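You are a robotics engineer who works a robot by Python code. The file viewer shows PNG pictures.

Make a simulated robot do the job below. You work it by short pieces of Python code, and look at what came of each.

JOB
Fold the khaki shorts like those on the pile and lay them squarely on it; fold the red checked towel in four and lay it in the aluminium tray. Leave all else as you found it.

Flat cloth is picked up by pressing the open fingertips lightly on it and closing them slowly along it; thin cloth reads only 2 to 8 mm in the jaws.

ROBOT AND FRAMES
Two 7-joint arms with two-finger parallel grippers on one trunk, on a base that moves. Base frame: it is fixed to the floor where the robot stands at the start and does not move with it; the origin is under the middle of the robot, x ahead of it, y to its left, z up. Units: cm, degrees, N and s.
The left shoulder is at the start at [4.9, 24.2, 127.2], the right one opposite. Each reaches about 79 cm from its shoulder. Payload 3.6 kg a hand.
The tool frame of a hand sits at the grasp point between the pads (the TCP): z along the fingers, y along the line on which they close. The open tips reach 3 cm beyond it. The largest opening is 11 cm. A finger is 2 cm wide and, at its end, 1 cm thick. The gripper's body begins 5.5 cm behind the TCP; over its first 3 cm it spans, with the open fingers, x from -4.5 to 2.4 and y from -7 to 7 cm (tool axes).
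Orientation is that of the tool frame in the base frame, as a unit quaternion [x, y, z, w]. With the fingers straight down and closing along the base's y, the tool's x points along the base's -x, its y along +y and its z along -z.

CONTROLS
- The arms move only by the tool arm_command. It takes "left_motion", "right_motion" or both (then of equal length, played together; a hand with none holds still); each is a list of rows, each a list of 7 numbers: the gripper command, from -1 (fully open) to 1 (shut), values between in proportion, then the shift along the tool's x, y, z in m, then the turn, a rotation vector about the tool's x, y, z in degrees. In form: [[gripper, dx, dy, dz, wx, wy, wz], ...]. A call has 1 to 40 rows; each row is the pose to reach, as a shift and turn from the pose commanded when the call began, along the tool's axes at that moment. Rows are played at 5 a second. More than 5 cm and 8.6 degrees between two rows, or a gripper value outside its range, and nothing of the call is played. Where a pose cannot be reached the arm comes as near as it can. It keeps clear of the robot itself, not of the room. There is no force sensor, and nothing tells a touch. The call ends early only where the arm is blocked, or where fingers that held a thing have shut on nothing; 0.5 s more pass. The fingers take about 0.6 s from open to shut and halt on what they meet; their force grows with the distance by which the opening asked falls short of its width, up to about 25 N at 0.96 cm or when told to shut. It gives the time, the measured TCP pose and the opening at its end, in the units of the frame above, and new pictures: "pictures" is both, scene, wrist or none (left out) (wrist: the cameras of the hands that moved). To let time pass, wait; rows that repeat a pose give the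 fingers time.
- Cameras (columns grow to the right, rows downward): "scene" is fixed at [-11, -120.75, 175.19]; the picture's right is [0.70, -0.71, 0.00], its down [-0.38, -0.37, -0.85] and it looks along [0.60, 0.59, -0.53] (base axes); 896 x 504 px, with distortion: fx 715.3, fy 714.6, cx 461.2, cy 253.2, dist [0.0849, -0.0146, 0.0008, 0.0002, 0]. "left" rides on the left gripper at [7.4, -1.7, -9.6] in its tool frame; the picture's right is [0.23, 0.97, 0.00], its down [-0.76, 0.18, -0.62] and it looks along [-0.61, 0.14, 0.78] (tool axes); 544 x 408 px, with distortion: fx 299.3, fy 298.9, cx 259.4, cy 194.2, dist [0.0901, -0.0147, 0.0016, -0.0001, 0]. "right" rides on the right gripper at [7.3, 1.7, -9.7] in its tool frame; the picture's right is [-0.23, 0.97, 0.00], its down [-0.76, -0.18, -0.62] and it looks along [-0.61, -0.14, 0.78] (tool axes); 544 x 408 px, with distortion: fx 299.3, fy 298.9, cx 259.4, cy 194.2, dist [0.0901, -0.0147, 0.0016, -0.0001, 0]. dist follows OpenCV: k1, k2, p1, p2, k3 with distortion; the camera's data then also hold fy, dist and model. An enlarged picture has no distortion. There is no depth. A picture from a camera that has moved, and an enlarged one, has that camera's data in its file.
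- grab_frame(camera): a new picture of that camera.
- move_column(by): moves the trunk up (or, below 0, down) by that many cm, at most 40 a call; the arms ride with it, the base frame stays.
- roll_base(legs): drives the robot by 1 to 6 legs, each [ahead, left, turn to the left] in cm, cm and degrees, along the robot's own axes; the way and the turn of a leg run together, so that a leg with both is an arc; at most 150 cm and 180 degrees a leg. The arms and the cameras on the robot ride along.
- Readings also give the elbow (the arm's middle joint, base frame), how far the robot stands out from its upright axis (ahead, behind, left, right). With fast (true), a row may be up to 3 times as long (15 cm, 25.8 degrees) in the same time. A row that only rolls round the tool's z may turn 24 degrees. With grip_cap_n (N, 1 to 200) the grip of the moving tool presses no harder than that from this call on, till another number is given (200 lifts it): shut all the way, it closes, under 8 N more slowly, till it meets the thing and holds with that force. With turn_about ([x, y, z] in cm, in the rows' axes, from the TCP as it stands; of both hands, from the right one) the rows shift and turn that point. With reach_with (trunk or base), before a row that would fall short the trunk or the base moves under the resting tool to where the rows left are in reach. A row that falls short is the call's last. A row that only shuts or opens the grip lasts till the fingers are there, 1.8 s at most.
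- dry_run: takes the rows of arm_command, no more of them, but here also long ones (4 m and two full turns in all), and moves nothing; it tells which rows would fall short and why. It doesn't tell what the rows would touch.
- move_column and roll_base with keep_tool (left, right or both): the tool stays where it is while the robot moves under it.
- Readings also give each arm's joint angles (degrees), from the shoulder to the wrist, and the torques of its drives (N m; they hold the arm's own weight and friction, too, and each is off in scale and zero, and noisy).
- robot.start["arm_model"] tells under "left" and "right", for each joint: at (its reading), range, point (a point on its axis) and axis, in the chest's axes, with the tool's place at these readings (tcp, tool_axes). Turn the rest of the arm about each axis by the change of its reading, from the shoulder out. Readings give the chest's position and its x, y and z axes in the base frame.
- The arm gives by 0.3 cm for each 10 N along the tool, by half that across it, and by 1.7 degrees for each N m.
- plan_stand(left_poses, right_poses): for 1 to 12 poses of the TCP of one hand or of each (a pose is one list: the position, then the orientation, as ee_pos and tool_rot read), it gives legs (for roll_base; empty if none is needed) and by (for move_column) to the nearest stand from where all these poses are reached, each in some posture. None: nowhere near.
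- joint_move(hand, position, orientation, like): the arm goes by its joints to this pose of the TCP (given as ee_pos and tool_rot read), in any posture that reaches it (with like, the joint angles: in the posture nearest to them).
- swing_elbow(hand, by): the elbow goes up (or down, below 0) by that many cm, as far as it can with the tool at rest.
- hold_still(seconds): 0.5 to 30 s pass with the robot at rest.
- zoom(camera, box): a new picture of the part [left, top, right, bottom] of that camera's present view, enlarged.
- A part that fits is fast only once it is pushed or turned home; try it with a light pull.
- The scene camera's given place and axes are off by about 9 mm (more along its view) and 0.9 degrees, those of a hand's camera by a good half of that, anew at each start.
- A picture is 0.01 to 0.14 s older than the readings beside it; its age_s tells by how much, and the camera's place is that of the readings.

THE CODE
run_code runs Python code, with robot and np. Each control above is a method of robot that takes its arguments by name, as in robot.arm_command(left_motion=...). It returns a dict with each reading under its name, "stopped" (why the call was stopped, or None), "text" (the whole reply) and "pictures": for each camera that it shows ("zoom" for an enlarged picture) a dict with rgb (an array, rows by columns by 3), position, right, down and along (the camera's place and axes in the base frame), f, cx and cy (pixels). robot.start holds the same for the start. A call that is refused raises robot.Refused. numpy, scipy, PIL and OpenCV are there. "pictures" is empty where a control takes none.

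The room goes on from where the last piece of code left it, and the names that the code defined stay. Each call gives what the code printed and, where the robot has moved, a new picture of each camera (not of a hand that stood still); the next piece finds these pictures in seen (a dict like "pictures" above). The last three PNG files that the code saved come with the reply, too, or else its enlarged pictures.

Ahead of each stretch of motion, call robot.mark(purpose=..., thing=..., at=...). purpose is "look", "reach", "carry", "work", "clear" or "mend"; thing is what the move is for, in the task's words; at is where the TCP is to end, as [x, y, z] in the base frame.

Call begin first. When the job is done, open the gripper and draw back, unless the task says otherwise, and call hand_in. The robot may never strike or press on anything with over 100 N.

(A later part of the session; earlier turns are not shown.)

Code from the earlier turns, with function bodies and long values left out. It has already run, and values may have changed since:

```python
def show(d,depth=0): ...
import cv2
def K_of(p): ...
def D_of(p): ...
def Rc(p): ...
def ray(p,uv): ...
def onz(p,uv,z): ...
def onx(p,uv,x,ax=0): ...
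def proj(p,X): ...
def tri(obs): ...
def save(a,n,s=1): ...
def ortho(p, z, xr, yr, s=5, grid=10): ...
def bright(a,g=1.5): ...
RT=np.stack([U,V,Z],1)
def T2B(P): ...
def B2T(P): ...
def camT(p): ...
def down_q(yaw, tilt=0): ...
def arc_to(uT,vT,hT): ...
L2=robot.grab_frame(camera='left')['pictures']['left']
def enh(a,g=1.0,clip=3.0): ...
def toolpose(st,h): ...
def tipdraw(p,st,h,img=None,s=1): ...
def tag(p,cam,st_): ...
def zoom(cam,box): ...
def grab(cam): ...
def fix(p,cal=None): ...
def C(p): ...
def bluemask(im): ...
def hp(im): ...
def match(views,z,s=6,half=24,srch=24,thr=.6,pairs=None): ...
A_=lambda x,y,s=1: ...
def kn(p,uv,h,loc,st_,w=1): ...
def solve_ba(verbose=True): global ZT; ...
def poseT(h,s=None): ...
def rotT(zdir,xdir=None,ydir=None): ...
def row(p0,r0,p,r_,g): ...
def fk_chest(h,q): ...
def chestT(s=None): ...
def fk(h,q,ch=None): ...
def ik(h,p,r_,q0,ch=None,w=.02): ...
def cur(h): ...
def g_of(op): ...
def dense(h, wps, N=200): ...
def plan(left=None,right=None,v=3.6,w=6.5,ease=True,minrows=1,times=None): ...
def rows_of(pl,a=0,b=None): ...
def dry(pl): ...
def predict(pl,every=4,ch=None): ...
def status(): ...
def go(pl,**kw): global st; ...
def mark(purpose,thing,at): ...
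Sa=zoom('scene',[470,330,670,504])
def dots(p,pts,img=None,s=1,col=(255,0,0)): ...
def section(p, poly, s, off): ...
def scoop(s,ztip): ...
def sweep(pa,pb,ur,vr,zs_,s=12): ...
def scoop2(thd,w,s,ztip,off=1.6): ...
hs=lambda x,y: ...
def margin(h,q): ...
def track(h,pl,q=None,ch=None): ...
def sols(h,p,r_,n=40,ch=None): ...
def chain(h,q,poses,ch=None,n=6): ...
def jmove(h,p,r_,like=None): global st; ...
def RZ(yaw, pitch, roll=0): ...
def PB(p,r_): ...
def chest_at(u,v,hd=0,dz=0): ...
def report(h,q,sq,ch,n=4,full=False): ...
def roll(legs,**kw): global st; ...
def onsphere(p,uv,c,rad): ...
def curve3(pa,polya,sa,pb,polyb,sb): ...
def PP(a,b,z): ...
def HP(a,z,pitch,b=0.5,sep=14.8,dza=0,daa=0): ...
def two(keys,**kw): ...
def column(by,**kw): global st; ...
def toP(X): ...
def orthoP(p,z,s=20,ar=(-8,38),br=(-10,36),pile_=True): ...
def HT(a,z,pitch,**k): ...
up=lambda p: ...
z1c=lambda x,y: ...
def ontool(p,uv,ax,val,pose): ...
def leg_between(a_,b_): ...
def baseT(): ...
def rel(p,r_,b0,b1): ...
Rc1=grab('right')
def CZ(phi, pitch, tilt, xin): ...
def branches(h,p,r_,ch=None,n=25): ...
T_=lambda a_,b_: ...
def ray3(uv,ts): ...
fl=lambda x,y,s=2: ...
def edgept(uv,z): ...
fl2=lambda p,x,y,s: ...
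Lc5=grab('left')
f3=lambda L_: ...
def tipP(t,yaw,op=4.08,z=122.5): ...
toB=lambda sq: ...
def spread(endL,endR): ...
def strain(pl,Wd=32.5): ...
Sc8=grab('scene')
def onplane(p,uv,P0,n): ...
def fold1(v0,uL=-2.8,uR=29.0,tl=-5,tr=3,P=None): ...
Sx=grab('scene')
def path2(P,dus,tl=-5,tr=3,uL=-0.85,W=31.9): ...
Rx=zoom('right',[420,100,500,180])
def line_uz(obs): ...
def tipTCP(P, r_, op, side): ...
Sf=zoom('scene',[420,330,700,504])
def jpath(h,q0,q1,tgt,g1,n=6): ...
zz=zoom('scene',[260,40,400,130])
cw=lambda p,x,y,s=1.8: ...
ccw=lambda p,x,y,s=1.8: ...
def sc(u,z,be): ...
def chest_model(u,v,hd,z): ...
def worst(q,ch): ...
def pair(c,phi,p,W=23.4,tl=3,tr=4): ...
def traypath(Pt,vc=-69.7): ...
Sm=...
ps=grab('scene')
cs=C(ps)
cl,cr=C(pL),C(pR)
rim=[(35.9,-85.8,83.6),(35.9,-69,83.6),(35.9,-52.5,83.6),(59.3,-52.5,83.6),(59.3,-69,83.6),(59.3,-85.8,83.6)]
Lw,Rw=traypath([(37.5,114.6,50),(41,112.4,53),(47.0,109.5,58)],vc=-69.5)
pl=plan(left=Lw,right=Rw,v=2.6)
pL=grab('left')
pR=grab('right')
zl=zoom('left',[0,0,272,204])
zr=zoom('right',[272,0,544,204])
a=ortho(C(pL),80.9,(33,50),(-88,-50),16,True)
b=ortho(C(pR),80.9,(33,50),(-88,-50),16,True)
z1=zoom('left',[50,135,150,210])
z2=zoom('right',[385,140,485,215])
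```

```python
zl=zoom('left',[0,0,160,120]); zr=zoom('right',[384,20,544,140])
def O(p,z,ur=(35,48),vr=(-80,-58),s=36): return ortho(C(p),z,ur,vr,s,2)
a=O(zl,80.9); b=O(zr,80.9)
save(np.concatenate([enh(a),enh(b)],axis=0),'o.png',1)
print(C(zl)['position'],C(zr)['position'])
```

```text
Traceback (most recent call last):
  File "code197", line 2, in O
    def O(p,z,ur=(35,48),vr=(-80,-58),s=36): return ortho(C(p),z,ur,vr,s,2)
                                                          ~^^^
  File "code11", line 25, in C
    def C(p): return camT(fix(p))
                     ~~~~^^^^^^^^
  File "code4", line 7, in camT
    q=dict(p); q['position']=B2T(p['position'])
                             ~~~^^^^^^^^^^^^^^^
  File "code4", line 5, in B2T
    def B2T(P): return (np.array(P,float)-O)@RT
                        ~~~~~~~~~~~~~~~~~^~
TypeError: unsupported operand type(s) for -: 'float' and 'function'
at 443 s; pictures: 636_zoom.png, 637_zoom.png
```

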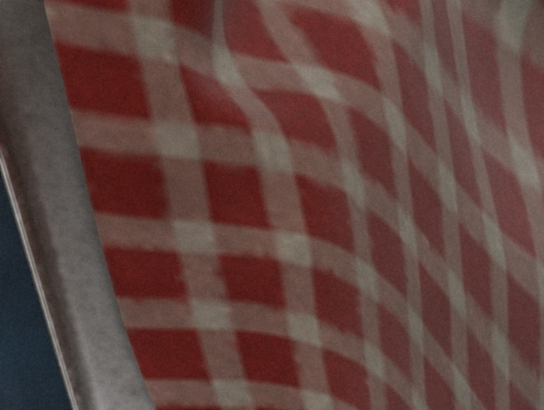

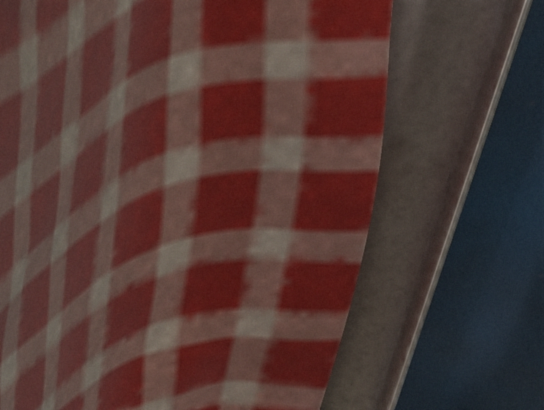

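```python
O=np.array(fix(ps)['position'],float)-np.array(cs['position'])@np.linalg.inv(RT)
print(O); status()
def orth_(p,z,ur=(35,48),vr=(-80,-58),s=36): return ortho(C(p),z,ur,vr,s,2)
a=orth_(zl,80.9); b=orth_(zr,80.9)
save(np.concatenate([enh(a),enh(b)],axis=0),'o.png',1)
print(C(zl)['position'],C(zr)['position'])
```

```text
[ 95. -45.   0.]
left p [ 45.39 -57.83 112.06] z [ 0.53 -0.05 -0.85] x [ 0.03  1.   -0.04] open 0.29 elbow [ 12. -42. 118.] q [ 100.    9.  -62.   51.   86. -102.  -23.] dev [-0.02 -0.03  0.02]
right p [ 45.37 -81.14 111.98] z [ 0.53  0.07 -0.84] x [ 0.04 -1.   -0.06] open 0.26 elbow [ 12. -97. 120.] q [104.  14. -72.  52.  94. -95. -26.] dev [-0.04  0.06 -0.06]
base [-26.71 -68.24] hd -0.2 chest [-20.81 -68.04 116.7 ] bow 9.6 [-28.0, 48.3] [75.0, 31.0, 34.0, 36.0] t 442.4
[ 38.65 -50.47 119.59] [ 39.23 -88.84 118.36]
at 443 s; pictures: o.png
```

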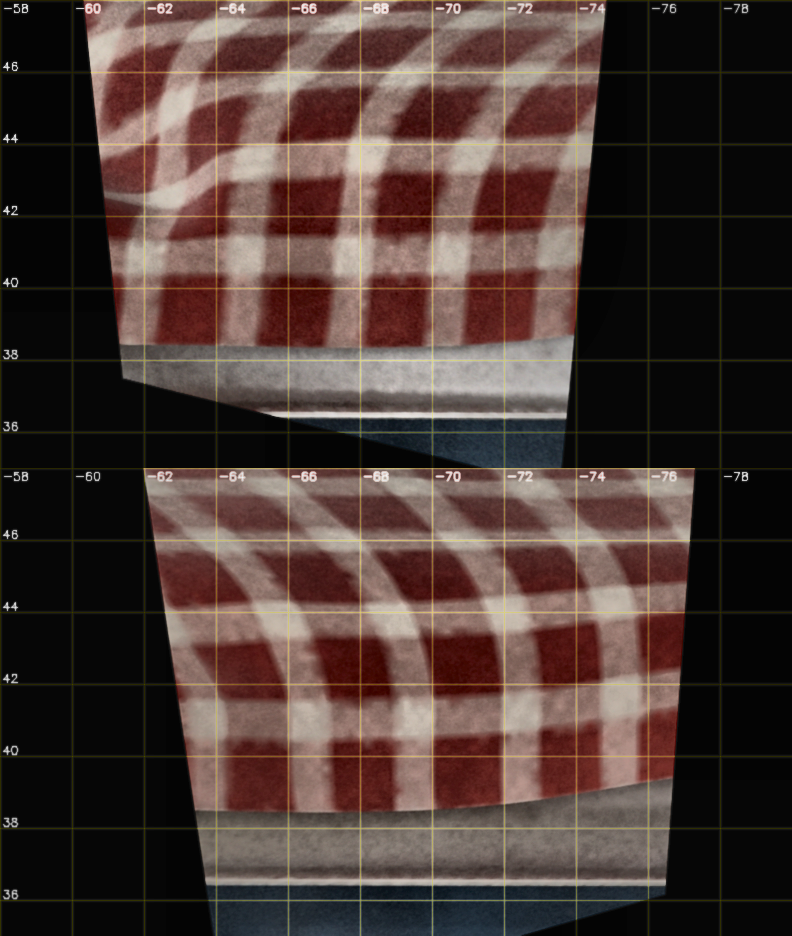

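```python
print('rim R side',onz(C(z1),np.array([(440,565),(637,523)])/1.6,83.6).round(2))
print('rim L side',onz(C(z2),np.array([(160,610),(340,655)])/1.6,83.6).round(2))
def avgzoom(cam,box,n=4):
    ps_=[zoom(cam,box) for _ in range(n)]
    q=dict(ps_[0]); q['rgb']=np.mean([p['rgb'].astype(float) for p in ps_],axis=0).astype(np.uint8); return q
ql=avgzoom('left',[0,40,120,130]); qr=avgzoom('right',[424,40,544,130])
a=orth_(ql,80.4,(34,40),(-76,-62),56); b=orth_(qr,80.4,(34,40),(-76,-62),56)
def hp(im):
    g=im.astype(np.float32).mean(2); g=cv2.GaussianBlur(g,(0,0),3); m=cv2.blur(g,(121,1))
    return np.clip(128+(g-m)/(m+10)*1800,0,255).astype(np.uint8)
a0=ortho(C(ql),80.4,(34,40),(-76,-62),56,0); b0=ortho(C(qr),80.4,(34,40),(-76,-62),56,0)
save(np.concatenate([enh(a),enh(b)],axis=0),'o.png',1)
save(np.repeat(np.concatenate([hp(a0),hp(b0)],axis=0)[...,None],3,2),'o2.png',1)
```

```text
rim R side [[ 42.53 -85.69  83.6 ]
 [ 45.69 -85.61  83.6 ]]
rim L side [[ 44.86 -51.89  83.6 ]
 [ 42.01 -51.78  83.6 ]]
at 443 s; pictures: o.png, o2.png
```

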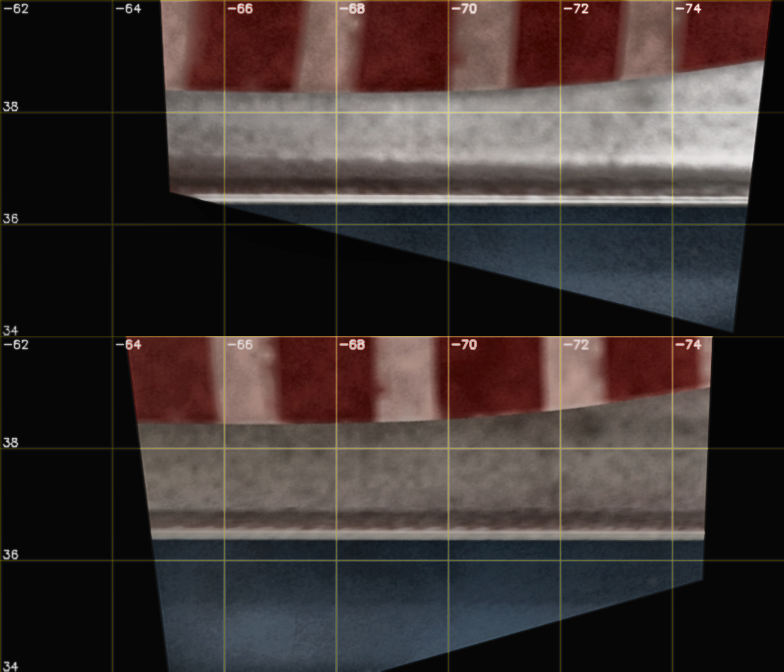

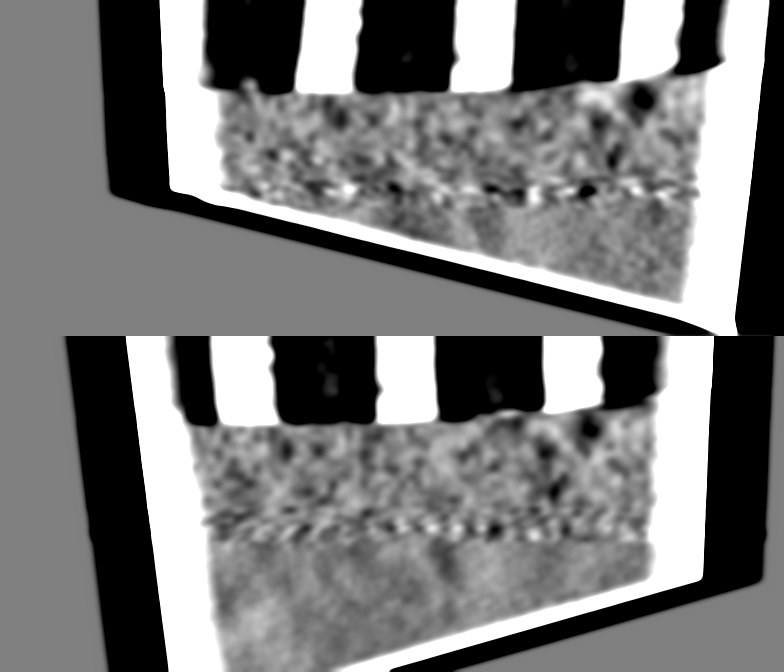

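```python
mark('work','red checked towel',[44.2,-81.2,90.3])
Lw,Rw=traypath([(54,104.0,42),(57.0,96.6,36),(51.3,92.5,48),(45.8,88.0,62)],vc=-69.5)
pl=plan(left=Lw,right=Rw,v=2.2,w=4.5)
for p_,q_ in zip(pl['right'][0],pl['right'][1]): print((p_+q_.apply([0,0,3])).round(1),end=' ')
print()
predict(pl,every=3)
ok=dry(pl)
```

```text
[ 47.7 -81.  109.1] [ 49.2 -81.  108.2] [ 51.1 -81.  106.9] [ 52.7 -81.  105.5] [ 54. -81. 104.] [ 55.  -81.  102.2] [ 56.  -81.  100.1] [ 56.7 -81.   98. ] [ 57.  -81.   96.4] [ 55.6 -81.   94.9] [ 53.2 -81.   93.7] [ 51.1 -81.   92.3] [ 49.3 -81.   90.9] [ 47.6 -81.   89.5] [ 46.4 -81.   88.5] [ 45.8 -81.   88. ] 
left 0 [100.   8. -62.  50.  84. -99. -24.] elbow [ 13. -42. 118.] err 0.0 0.0
left 3 [ 96.   7. -66.  45.  69. -77. -32.] elbow [ 13. -43. 116.] err 0.0 0.0
left 6 [ 92.   3. -70.  34.  58. -57. -38.] elbow [ 12. -45. 113.] err 0.0 0.0
left 9 [ 88.   2. -72.  30.  57. -52. -39.] elbow [ 12. -46. 111.] err 0.0 0.0
left 12 [ 84.  10. -71.  50.  66. -72. -28.] elbow [ 12. -41. 109.] err 0.0 0.0
left 15 [ 82.  11. -70.  53.  74. -80. -26.] elbow [ 11. -41. 108.] err 0.0 0.0
right 0 [104.  13. -72.  51.  92. -93. -28.] elbow [ 12. -97. 119.] err 0.0 0.0
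right 3 [ 99.  11. -75.  46.  77. -72. -35.] elbow [ 12. -96. 117.] err 0.0 0.0
right 6 [ 94.   7. -78.  36.  67. -53. -40.] elbow [ 12. -93. 114.] err 0.0 0.0
right 9 [ 90.   5. -79.  32.  65. -48. -42.] elbow [ 12. -93. 112.] err 0.0 0.0
right 12 [ 87.  14. -80.  52.  73. -66. -30.] elbow [ 11. -97. 110.] err 0.0 0.0
right 15 [ 86.  15. -80.  54.  81. -74. -29.] elbow [ 11. -98. 109.] err 0.0 0.0
16 rows: every row is in reach
at 443 s; pictures: scene
```

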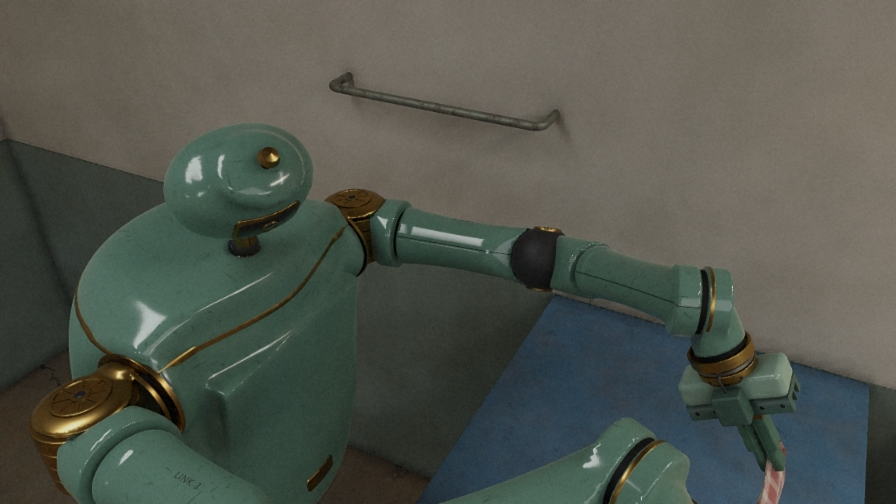

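```python
Lw,Rw=traypath([(54,104.0,42),(57.0,96.6,37)],vc=-69.5)
mark('work','red checked towel',Rw[-1][0])
pl=plan(left=Lw,right=Rw,v=2.2,w=4.5)
if dry(pl): go(pl)
status()
pL=grab('left'); pR=grab('right')
zl=zoom('left',[0,0,320,240]); zr=zoom('right',[224,20,544,260])
save(zl['rgb'],'zl.png',1.6); save(zr['rgb'],'zr.png',1.6)
```

```text
10 rows: every row is in reach
left p [ 54.57 -57.86  98.42] z [ 0.8  -0.05 -0.6 ] x [ 0.04  1.   -0.03] open 0.29 elbow [ 12. -48. 112.] q [ 89.  -1. -70.  24.  54. -47. -42.] dev [-0.04 -0.06  0.01]
right p [ 54.59 -81.14  98.41] z [ 0.79  0.07 -0.6 ] x [ 0.06 -1.   -0.04] open 0.26 elbow [ 12. -91. 112.] q [ 90.   3. -76.  27.  63. -44. -46.] dev [-0.01  0.06  0.  ]
base [-26.71 -68.24] hd -0.2 chest [-20.81 -68.02 116.7 ] bow 9.6 [-28.0, 48.3] [85.0, 31.0, 30.0, 30.0] t 445.2
at 445 s; pictures: scene, right, left, zl.png, zr.png
```

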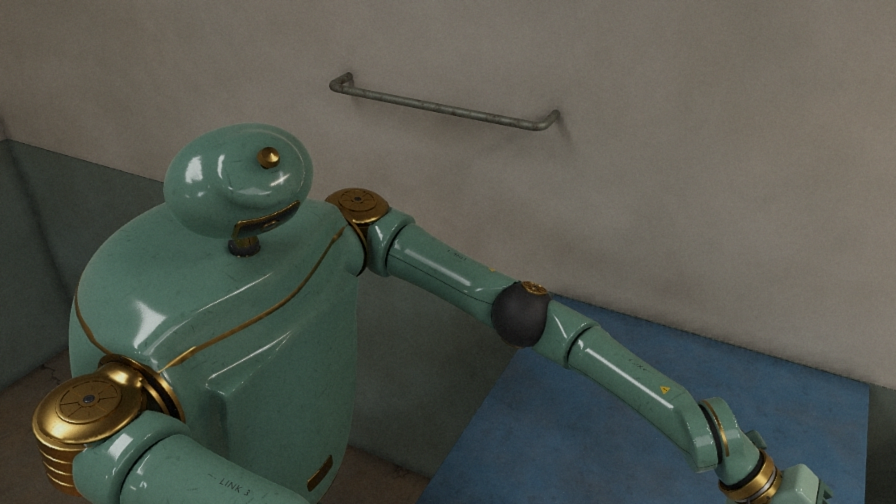

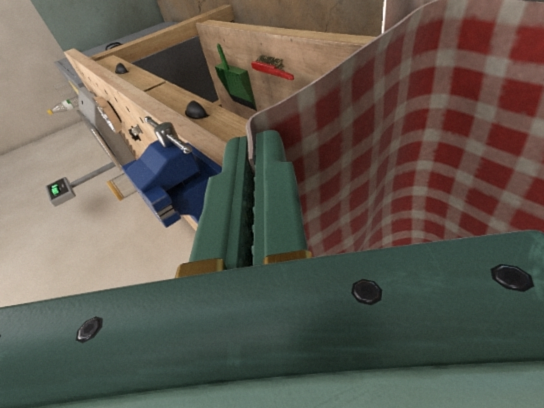

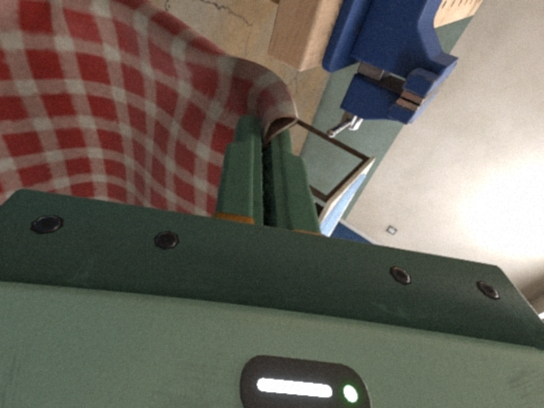

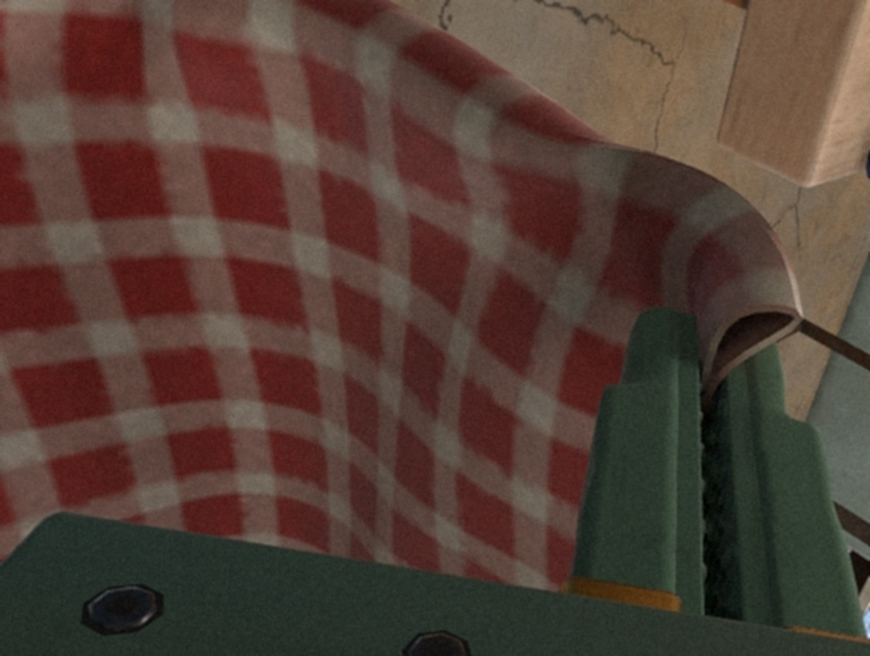

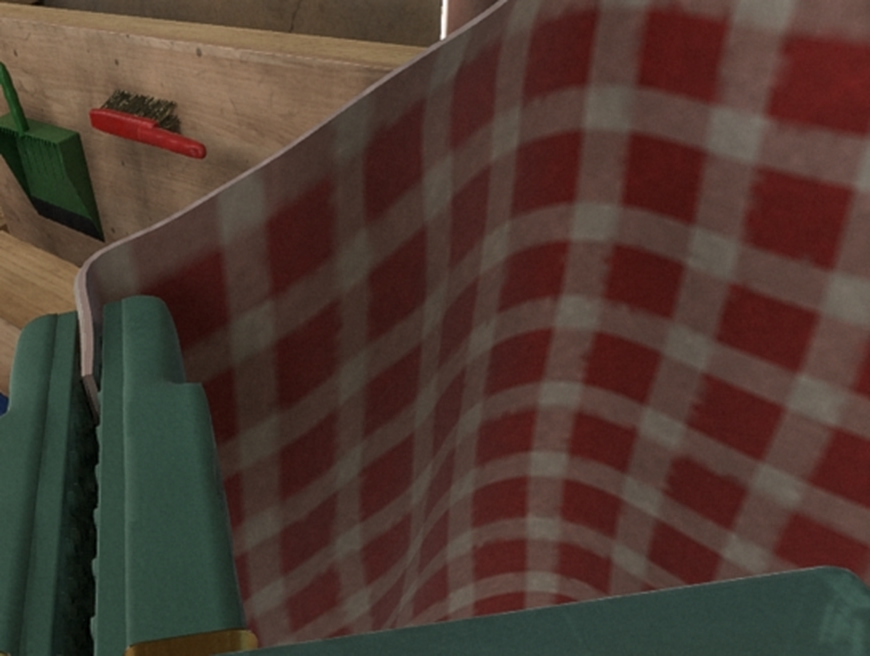

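```python
Lw,Rw=traypath([(51.3,92.5,48),(45.0,87.2,63)],vc=-69.5)
mark('work','red checked towel',Rw[-1][0])
pl=plan(left=Lw,right=Rw,v=2.2,w=4.5)
if dry(pl): go(pl)
status()
pL=grab('left'); pR=grab('right')
save(pL['rgb'],'l.png',1.6); save(pR['rgb'],'r.png',1.6)
```

```text
9 rows: every row is in reach
left p [ 43.61 -57.85  89.93] z [ 0.45 -0.06 -0.89] x [ 0.02  1.   -0.05] open 0.29 elbow [ 11. -40. 107.] q [ 80.  12. -68.  55.  73. -82. -25.] dev [-0.03 -0.05  0.06]
right p [ 43.64 -81.2   89.86] z [ 0.46  0.07 -0.89] x [ 0.04 -1.   -0.06] open 0.26 elbow [ 11. -98. 109.] q [ 84.  16. -78.  56.  80. -76. -28.] dev [-0.    0.   -0.01]
base [-26.71 -68.24] hd -0.2 chest [-20.82 -68.04 116.73] bow 9.6 [-28.0, 48.3] [73.0, 31.0, 36.0, 37.0] t 447.9
at 448 s; pictures: scene, right, left, l.png, r.png
```

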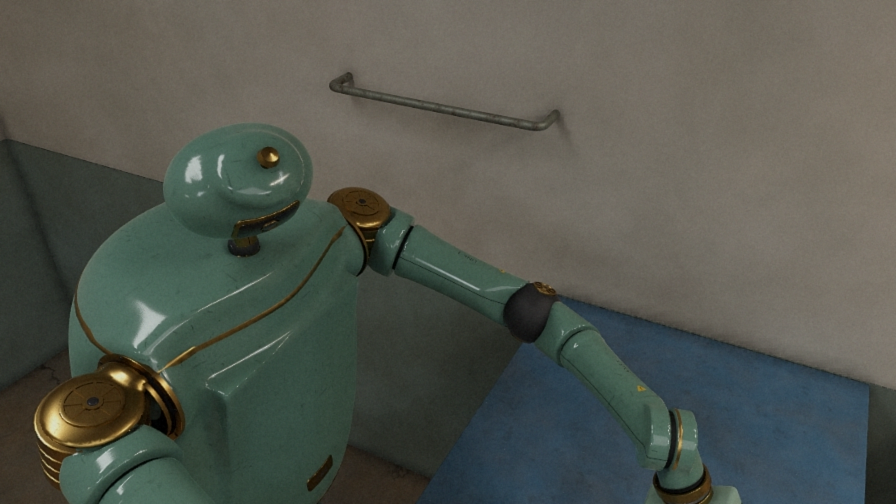

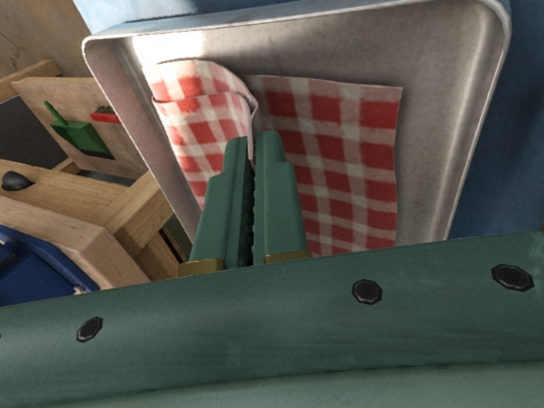

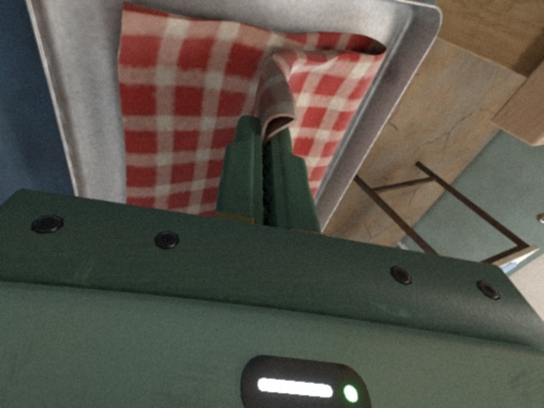

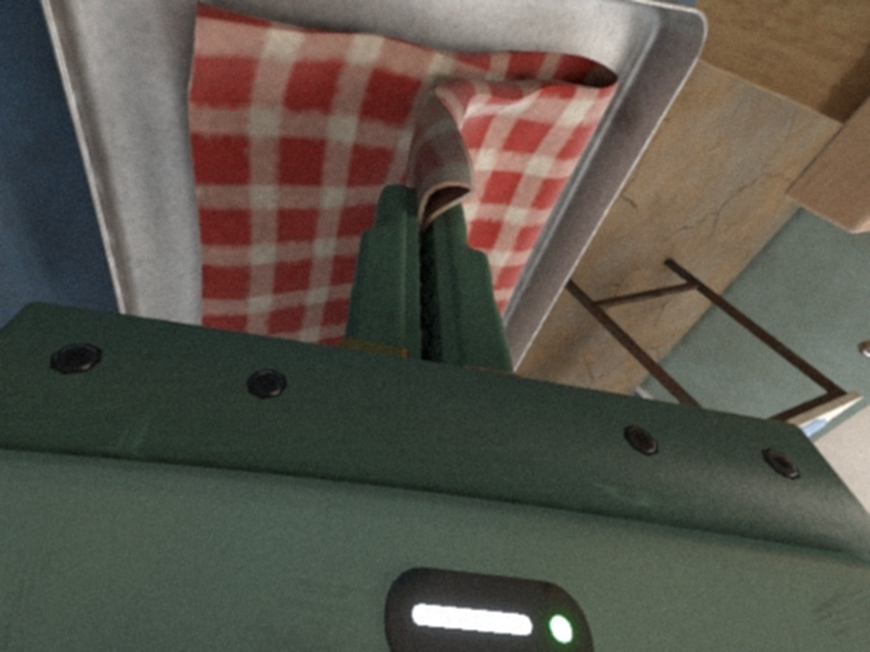

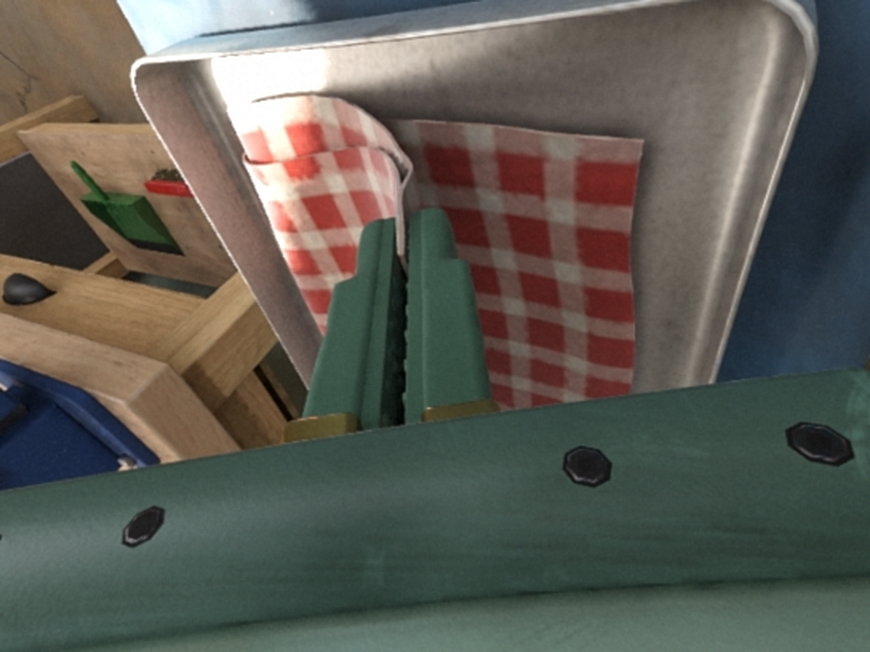

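```python
zr=zoom('right',[130,20,290,140]); zr2=zoom('right',[260,30,460,180]); zl=zoom('left',[100,0,420,240])
save(zr['rgb'],'zr.png',1.6); save(bright(zr2['rgb']),'zr2.png',1.6)
a=ortho(C(pL),80.9,(34,61),(-69,-50),22,2); b=ortho(C(pR),80.9,(34,61),(-88,-69),22,2)
save(np.concatenate([a,b],axis=1),'o.png',1.1)
print(C(pL)['position'],C(pR)['position'])
```

```text
[ 37.52 -50.46  97.98] [ 38.07 -88.88  96.77]
at 448 s; pictures: zr.png, zr2.png, o.png
```

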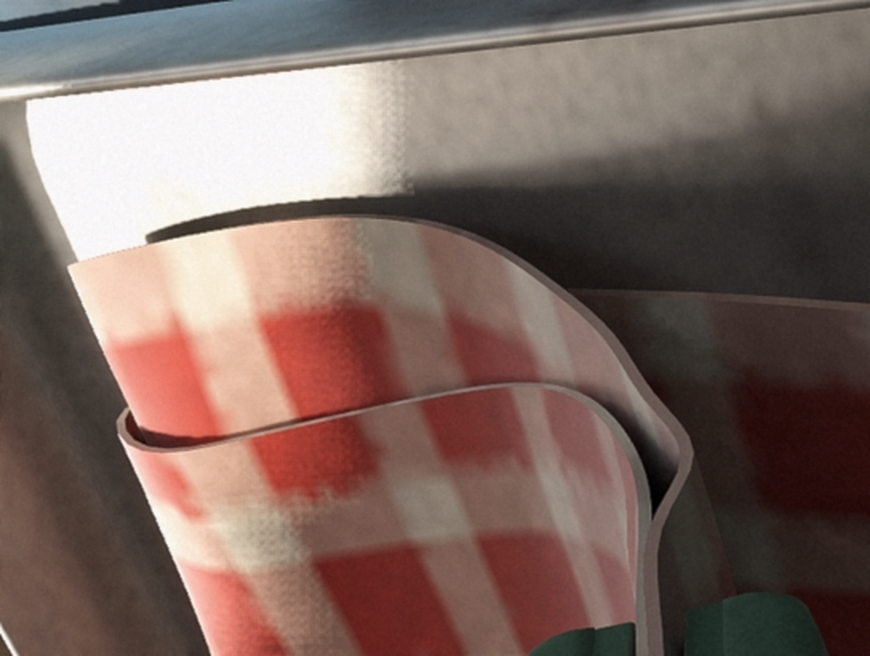

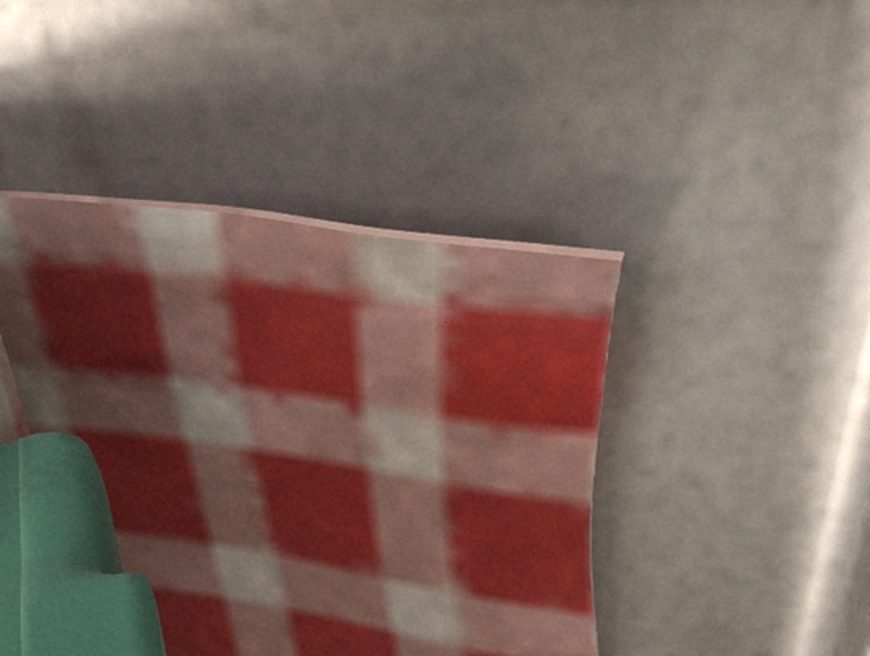

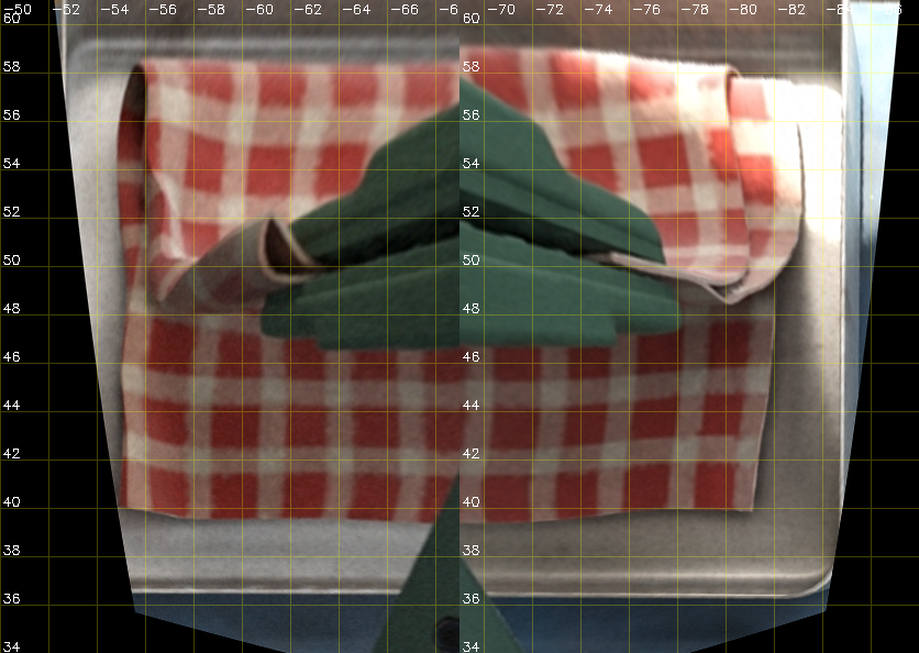

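```python
q1=avgzoom('right',[330,60,430,135],5); q2=avgzoom('right',[240,50,340,125],5); q3=avgzoom('left',[100,0,280,135],4)
def gam(im,g=.6):
    x=im.astype(np.float32); x=x/np.percentile(x,99.5); return (np.clip(x,0,1)**g*255).astype(np.uint8)
save(gam(q1['rgb'],.9),'a.png',1.6); save(gam(q2['rgb'],.7),'b.png',1.6); save(gam(q3['rgb'],.9),'c.png',1.6)
```

```text
at 448 s; pictures: a.png, b.png, c.png
```

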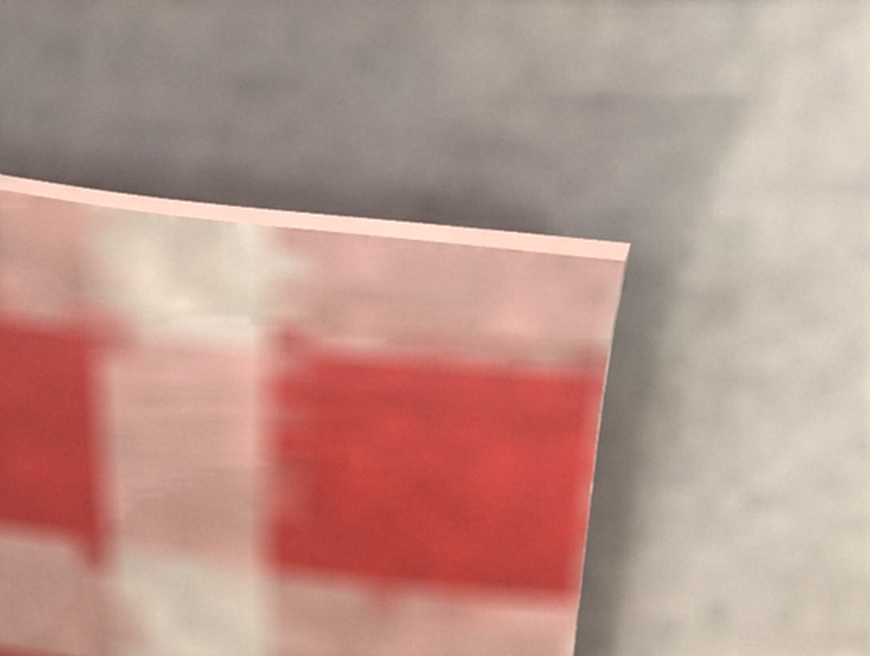

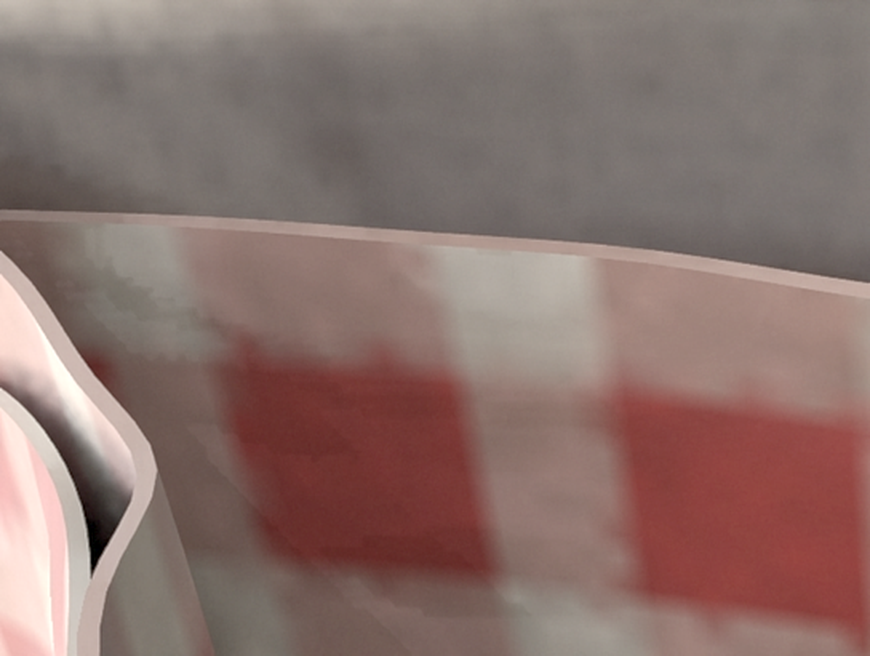

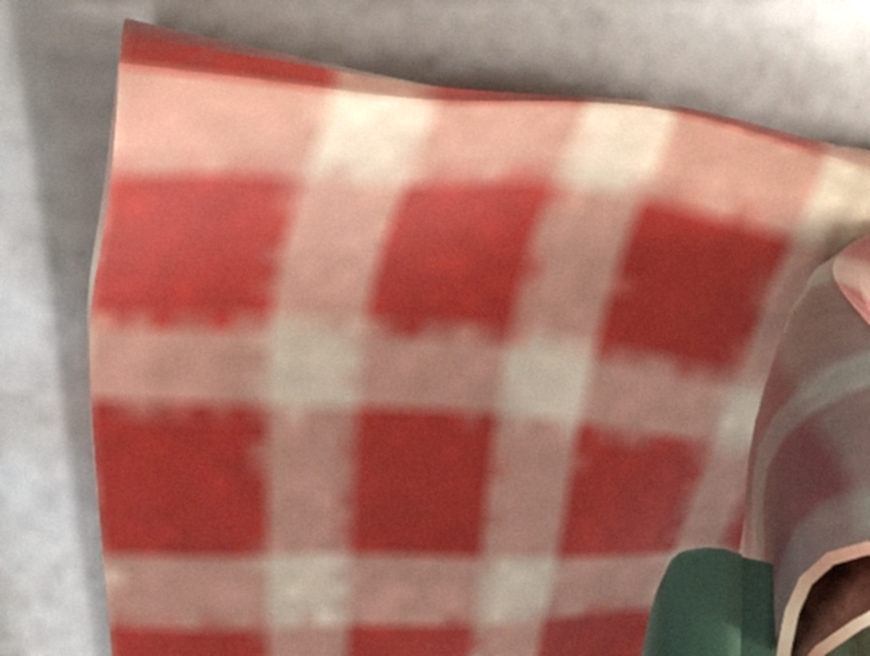

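```python
import os,glob
print(os.getcwd()); fs=sorted(glob.glob('*')); print(len(fs)); print(fs[-60:])
names=[k for k,v in globals().items() if isinstance(v,dict) and 'rgb' in v]
print([(k,globals()[k].get('cam'),np.round(B2T(globals()[k]['position'])).tolist()) for k in names])
```

```text
/workdir/runs/start0
32
['a.png', 'b.png', 'c.png', 'd1.png', 'd2.png', 'l.png', 'l0.png', 'mid.png', 'now.json', 'o.png', 'o2.png', 'o80.png', 'o83.png', 'o84.png', 'pics', 'printed.txt', 'r.png', 'r0.png', 's.png', 's0.png', 'seq.png', 'seq2.png', 'z.png', 'z1.png', 'z2.png', 'z3.png', 'z4.png', 'z5.png', 'zl.png', 'zl3.png', 'zr.png', 'zr2.png']
[('S0', 'scene', [41.0, -124.0, 175.0]), ('R0', 'right', [-20.0, -67.0, 138.0]), ('L0', 'left', [-54.0, -48.0, 140.0]), ('z1', 'left', [39.0, -50.0, 119.0]), ('z2', 'right', [39.0, -89.0, 119.0]), ('z3', 'right', [28.0, -68.0, 116.0]), ('sT', None, [59.0, -74.0, 175.0]), ('r', 'right', [-7.0, -41.0, 140.0]), ('z', 'scene', [41.0, -124.0, 175.0]), ('R1', 'right', [-9.0, -84.0, 138.0]), ('L1', 'left', [-24.0, -49.0, 140.0]), ('zp', 'right', [-9.0, -84.0, 138.0]), ('zp2', 'right', [-9.0, -84.0, 138.0]), ('zp3', 'right', [-9.0, -84.0, 138.0]), ('R2', 'right', [-8.0, -100.0, 138.0]), ('L2', 'left', [0.0, -62.0, 140.0]), ('za', 'left', [0.0, -62.0, 140.0]), ('zb', 'left', [0.0, -62.0, 140.0]), ('ft_right_0', 'right', [-8.0, -100.0, 138.0]), ('ft_right_1', 'right', [-8.0, -100.0, 138.0]), ('ft_left_0', 'left', [0.0, -62.0, 140.0]), ('ft_left_1', 'left', [0.0, -62.0, 140.0]), ('zsl', 'scene', [41.0, -124.0, 175.0]), ('zsr', 'scene', [41.0, -124.0, 175.0]), ('q1', 'right', [38.0, -89.0, 97.0]), ('q2', 'right', [38.0, -89.0, 97.0]), ('Sa', 'scene', [41.0, -124.0, 175.0]), ('q3', 'left', [38.0, -50.0, 97.0]), ('q4', 'left', [12.0, -54.0, 98.0]), ('q5',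 'left', [13.0, -52.0, 91.0]), ('q6', 'scene', [41.0, -124.0, 175.0]), ('Lb', 'left', [13.0, -52.0, 91.0]), ('q7', 'left', [13.0, -52.0, 91.0]), ('q5b', 'left', [22.0, -45.0, 102.0]), ('q8', 'left', [15.0, -50.0, 91.0]), ('q9', 'scene', [41.0, -124.0, 175.0]), ('h1', 'scene', [41.0, -124.0, 175.0]), ('h2', 'scene', [41.0, -124.0, 175.0]), ('h3', 'left', [-42.0, -37.0, 106.0]), ('h2b', 'scene', [41.0, -124.0, 175.0]), ('h3b', 'left', [11.0, -53.0, 153.0]), ('zr', 'right', [38.0, -89.0, 97.0]), ('h4', 'right', [4.0, -28.0, 106.0]), ('h5', 'right', [22.0, -115.0, 93.0]), ('h3c', 'left', [11.0, -53.0, 153.0]), ('Rf', 'right', [34.0, -86.0, 99.0]), ('Rp', 'right', [14.0, -105.0, 126.0]), ('Lp', 'left', [9.0, -57.0, 116.0]), ('h6', 'right', [23.0, -115.0, 95.0]), ('h7', 'right', [22.0, -115.0, 93.0]), ('h8', 'right', [22.0, -115.0, 93.0]), ('Lt', 'left', [9.0, -59.0, 106.0]), ('h9', 'scene', [41.0, -124.0, 175.0]), ('h10', 'right', [-3.0, -22.0, 114.0]), ('Rg', 'right', [4.0, -28.0, 106.0]), ('c', 'left', [-42.0, -37.0, 106.0]), ('l', 'left', [-42.0, -37.0, 106.0]), ('Lt2', 'left', [8.0, -58.0, 123.0]), ('Sc', 'scene', [41.0, -124.0, 175.0]), ('Rc1', 'right', [12.0, -65.0, 144.0]), ('Lc1', 'left', [3.0, -36.0, 107.0]), ('c_', 'left', [-19.0, -85.0, 95.0]), ('Lc2', 'left', [3.0, -36.0, 107.0]), ('Sc2', 'scene', [41.0, -124.0, 175.0]), ('z1b', 'scene', [41.0, -124.0, 175.0]), ('Lc3', 'left', [9.0, -52.0, 95.0]), ('Sc3', 'scene', [41.0, -124.0, 175.0]), ('z4', 'scene', [41.0, -124.0, 175.0]), ('Lc4', 'left', [18.0, -52.0, 97.0]), ('z5', 'left', [18.0, -52.0, 97.0]), ('Sc5', 'scene', [41.0, -124.0, 175.0]), ('Rc5', 'right', [15.0, -76.0, 113.0]), ('Lc5', 'left', [21.0, -46.0, 158.0]), ('pR', 'right', [38.0, -89.0, 97.0]), ('pL', 'left', [38.0, -50.0, 97.0]), ('Sc6', 'scene', [41.0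, -124.0, 175.0]), ('Rc6', 'right', [11.0, -67.0, 112.0]), ('Lc6', 'left', [32.0, -63.0, 160.0]), ('s_', 'scene', [41.0, -124.0, 175.0]), ('Rc7', 'right', [28.0, -77.0, 115.0]), ('Sx', 'scene', [41.0, -124.0, 175.0]), ('Sc8', 'scene', [41.0, -124.0, 175.0]), ('Rx', 'right', [40.0, -64.0, 144.0]), ('Rx0', 'right', [40.0, -64.0, 144.0]), ('Rc9', 'right', [37.0, -60.0, 100.0]), ('Lc9', 'left', [-11.0, -57.0, 99.0]), ('zr_', 'right', [39.0, -57.0, 90.0]), ('zl_', 'left', [-10.0, -57.0, 89.0]), ('zl2', 'left', [-13.0, -19.0, 77.0]), ('zl3', 'left', [-12.0, -18.0, 78.0]), ('Sf', 'scene', [41.0, -124.0, 175.0]), ('zz', 'scene', [41.0, -124.0, 175.0]), ('Ra1', 'right', [-11.0, -70.0, 80.0]), ('La1', 'left', [-17.0, -21.0, 76.0]), ('zr1', 'right', [-11.0, -70.0, 80.0]), ('zr2', 'right', [38.0, -89.0, 97.0]), ('zr3', 'right', [-11.0, -57.0, 75.0]), ('Sm', 'scene', [41.0, -124.0, 175.0]), ('ps', 'scene', [41.0, -124.0, 175.0]), ('cs', 'scene', [59.0, -75.0, 175.0]), ('zl', 'left', [38.0, -50.0, 97.0]), ('cl', 'left', [-14.0, -66.0, 127.0]), ('cr', 'right', [23.0, -76.0, 126.0]), ('ql', 'left', [39.0, -50.0, 119.0]), ('qr', 'right', [39.0, -89.0, 119.0])]
at 448 s; pictures: none, as the robot has not moved
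```

```python
ims=[ortho(C(p),80.3,(-4,62),(-66,2),7,0) for p in (L2,Sa,Lc5,Rc1)]
save(np.concatenate([np.concatenate(ims[:2],1),np.concatenate(ims[2:],1)],0),'o.png',1.2)
```

```text
at 448 s; pictures: o.png
```

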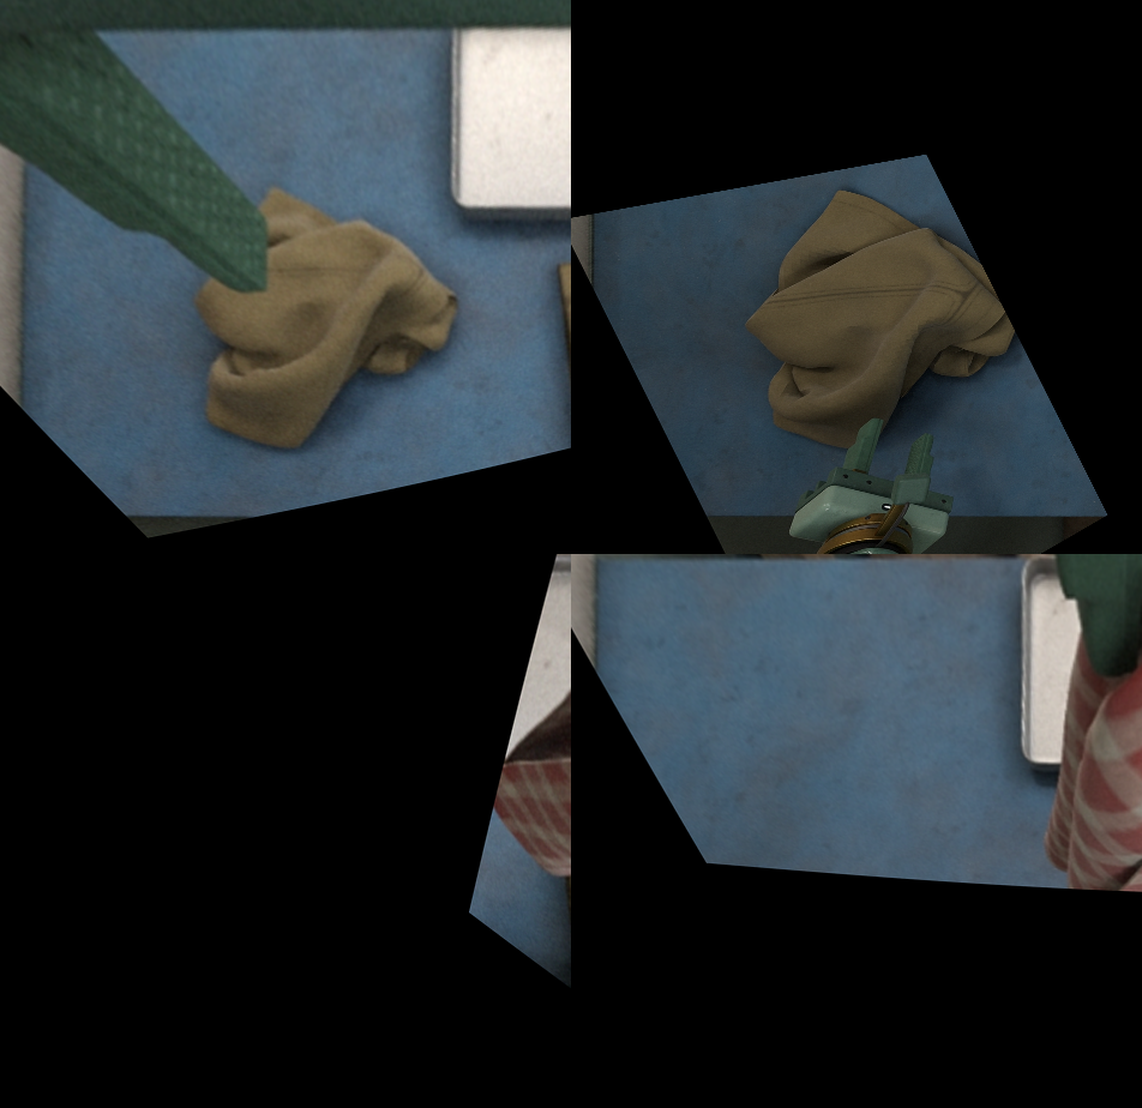

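```python
def th(p,w=560):
    im=p['rgb']; h=int(im.shape[0]*w/im.shape[1]); o=np.zeros((420,w,3),np.uint8); x=cv2.resize(gam(im,.8),(w,h)); o[:min(h,420)]=x[:420]; return o
L_=[Sx,Sc8,Sf,zz,Sm,Rx]
save(np.concatenate([np.concatenate([th(p) for p in L_[i:i+2]],1) for i in (0,2,4)],0),'o.png',1)
```

```text
at 448 s; pictures: o.png
```

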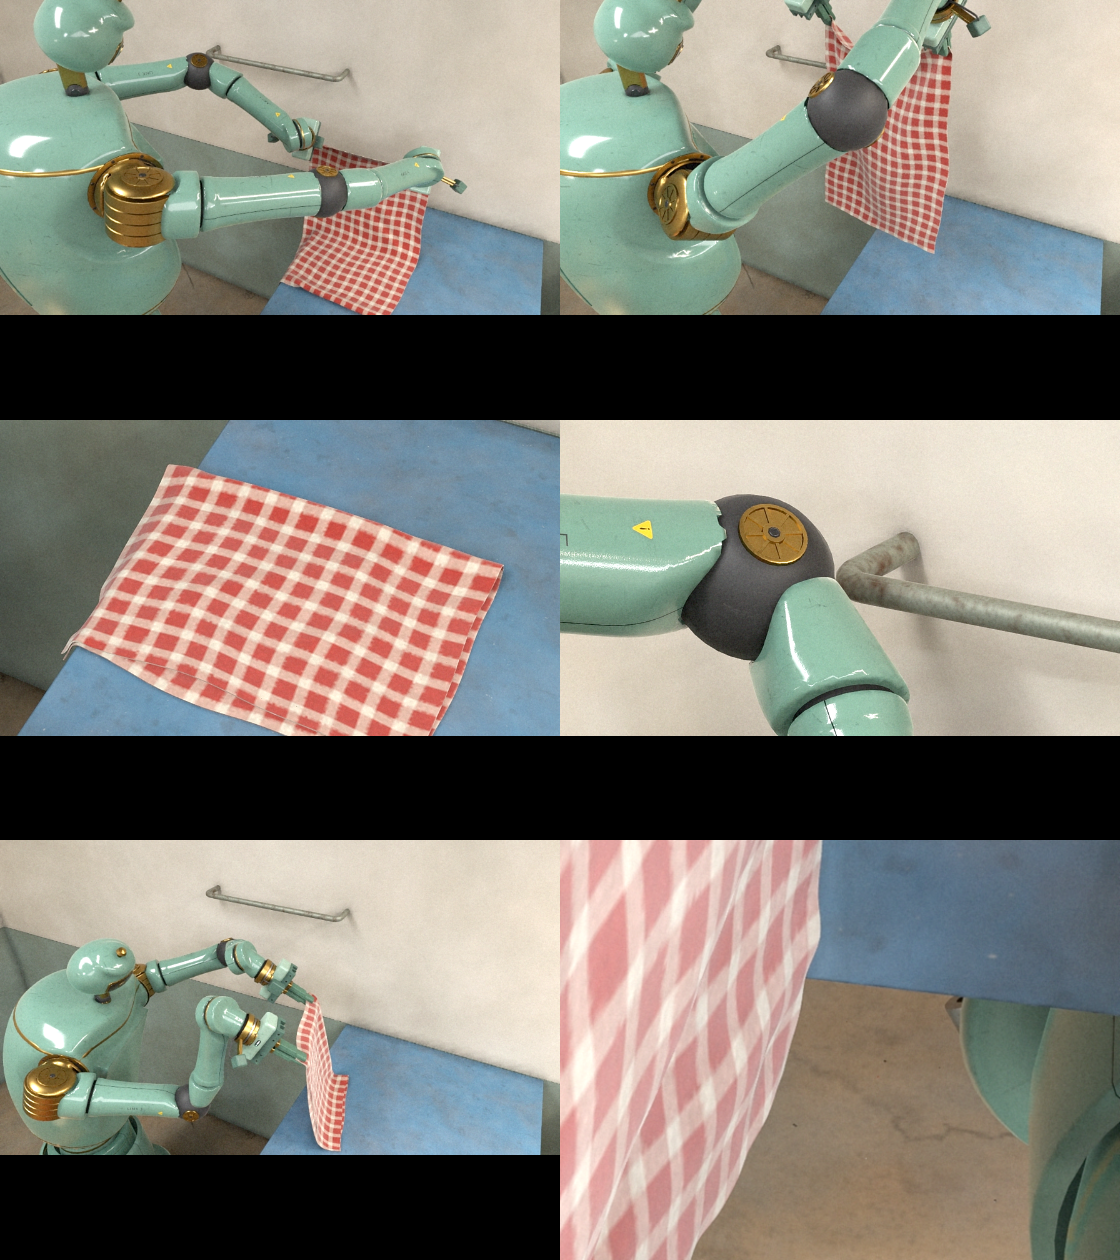

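```python
save(gam(Sf['rgb'],.9),'a.png',1.4)
save(gam(ortho(C(Sf),80.6,(-8,36),(-56,-14),22,2),.9),'b.png',1)
```

```text
at 448 s; pictures: a.png, b.png
```

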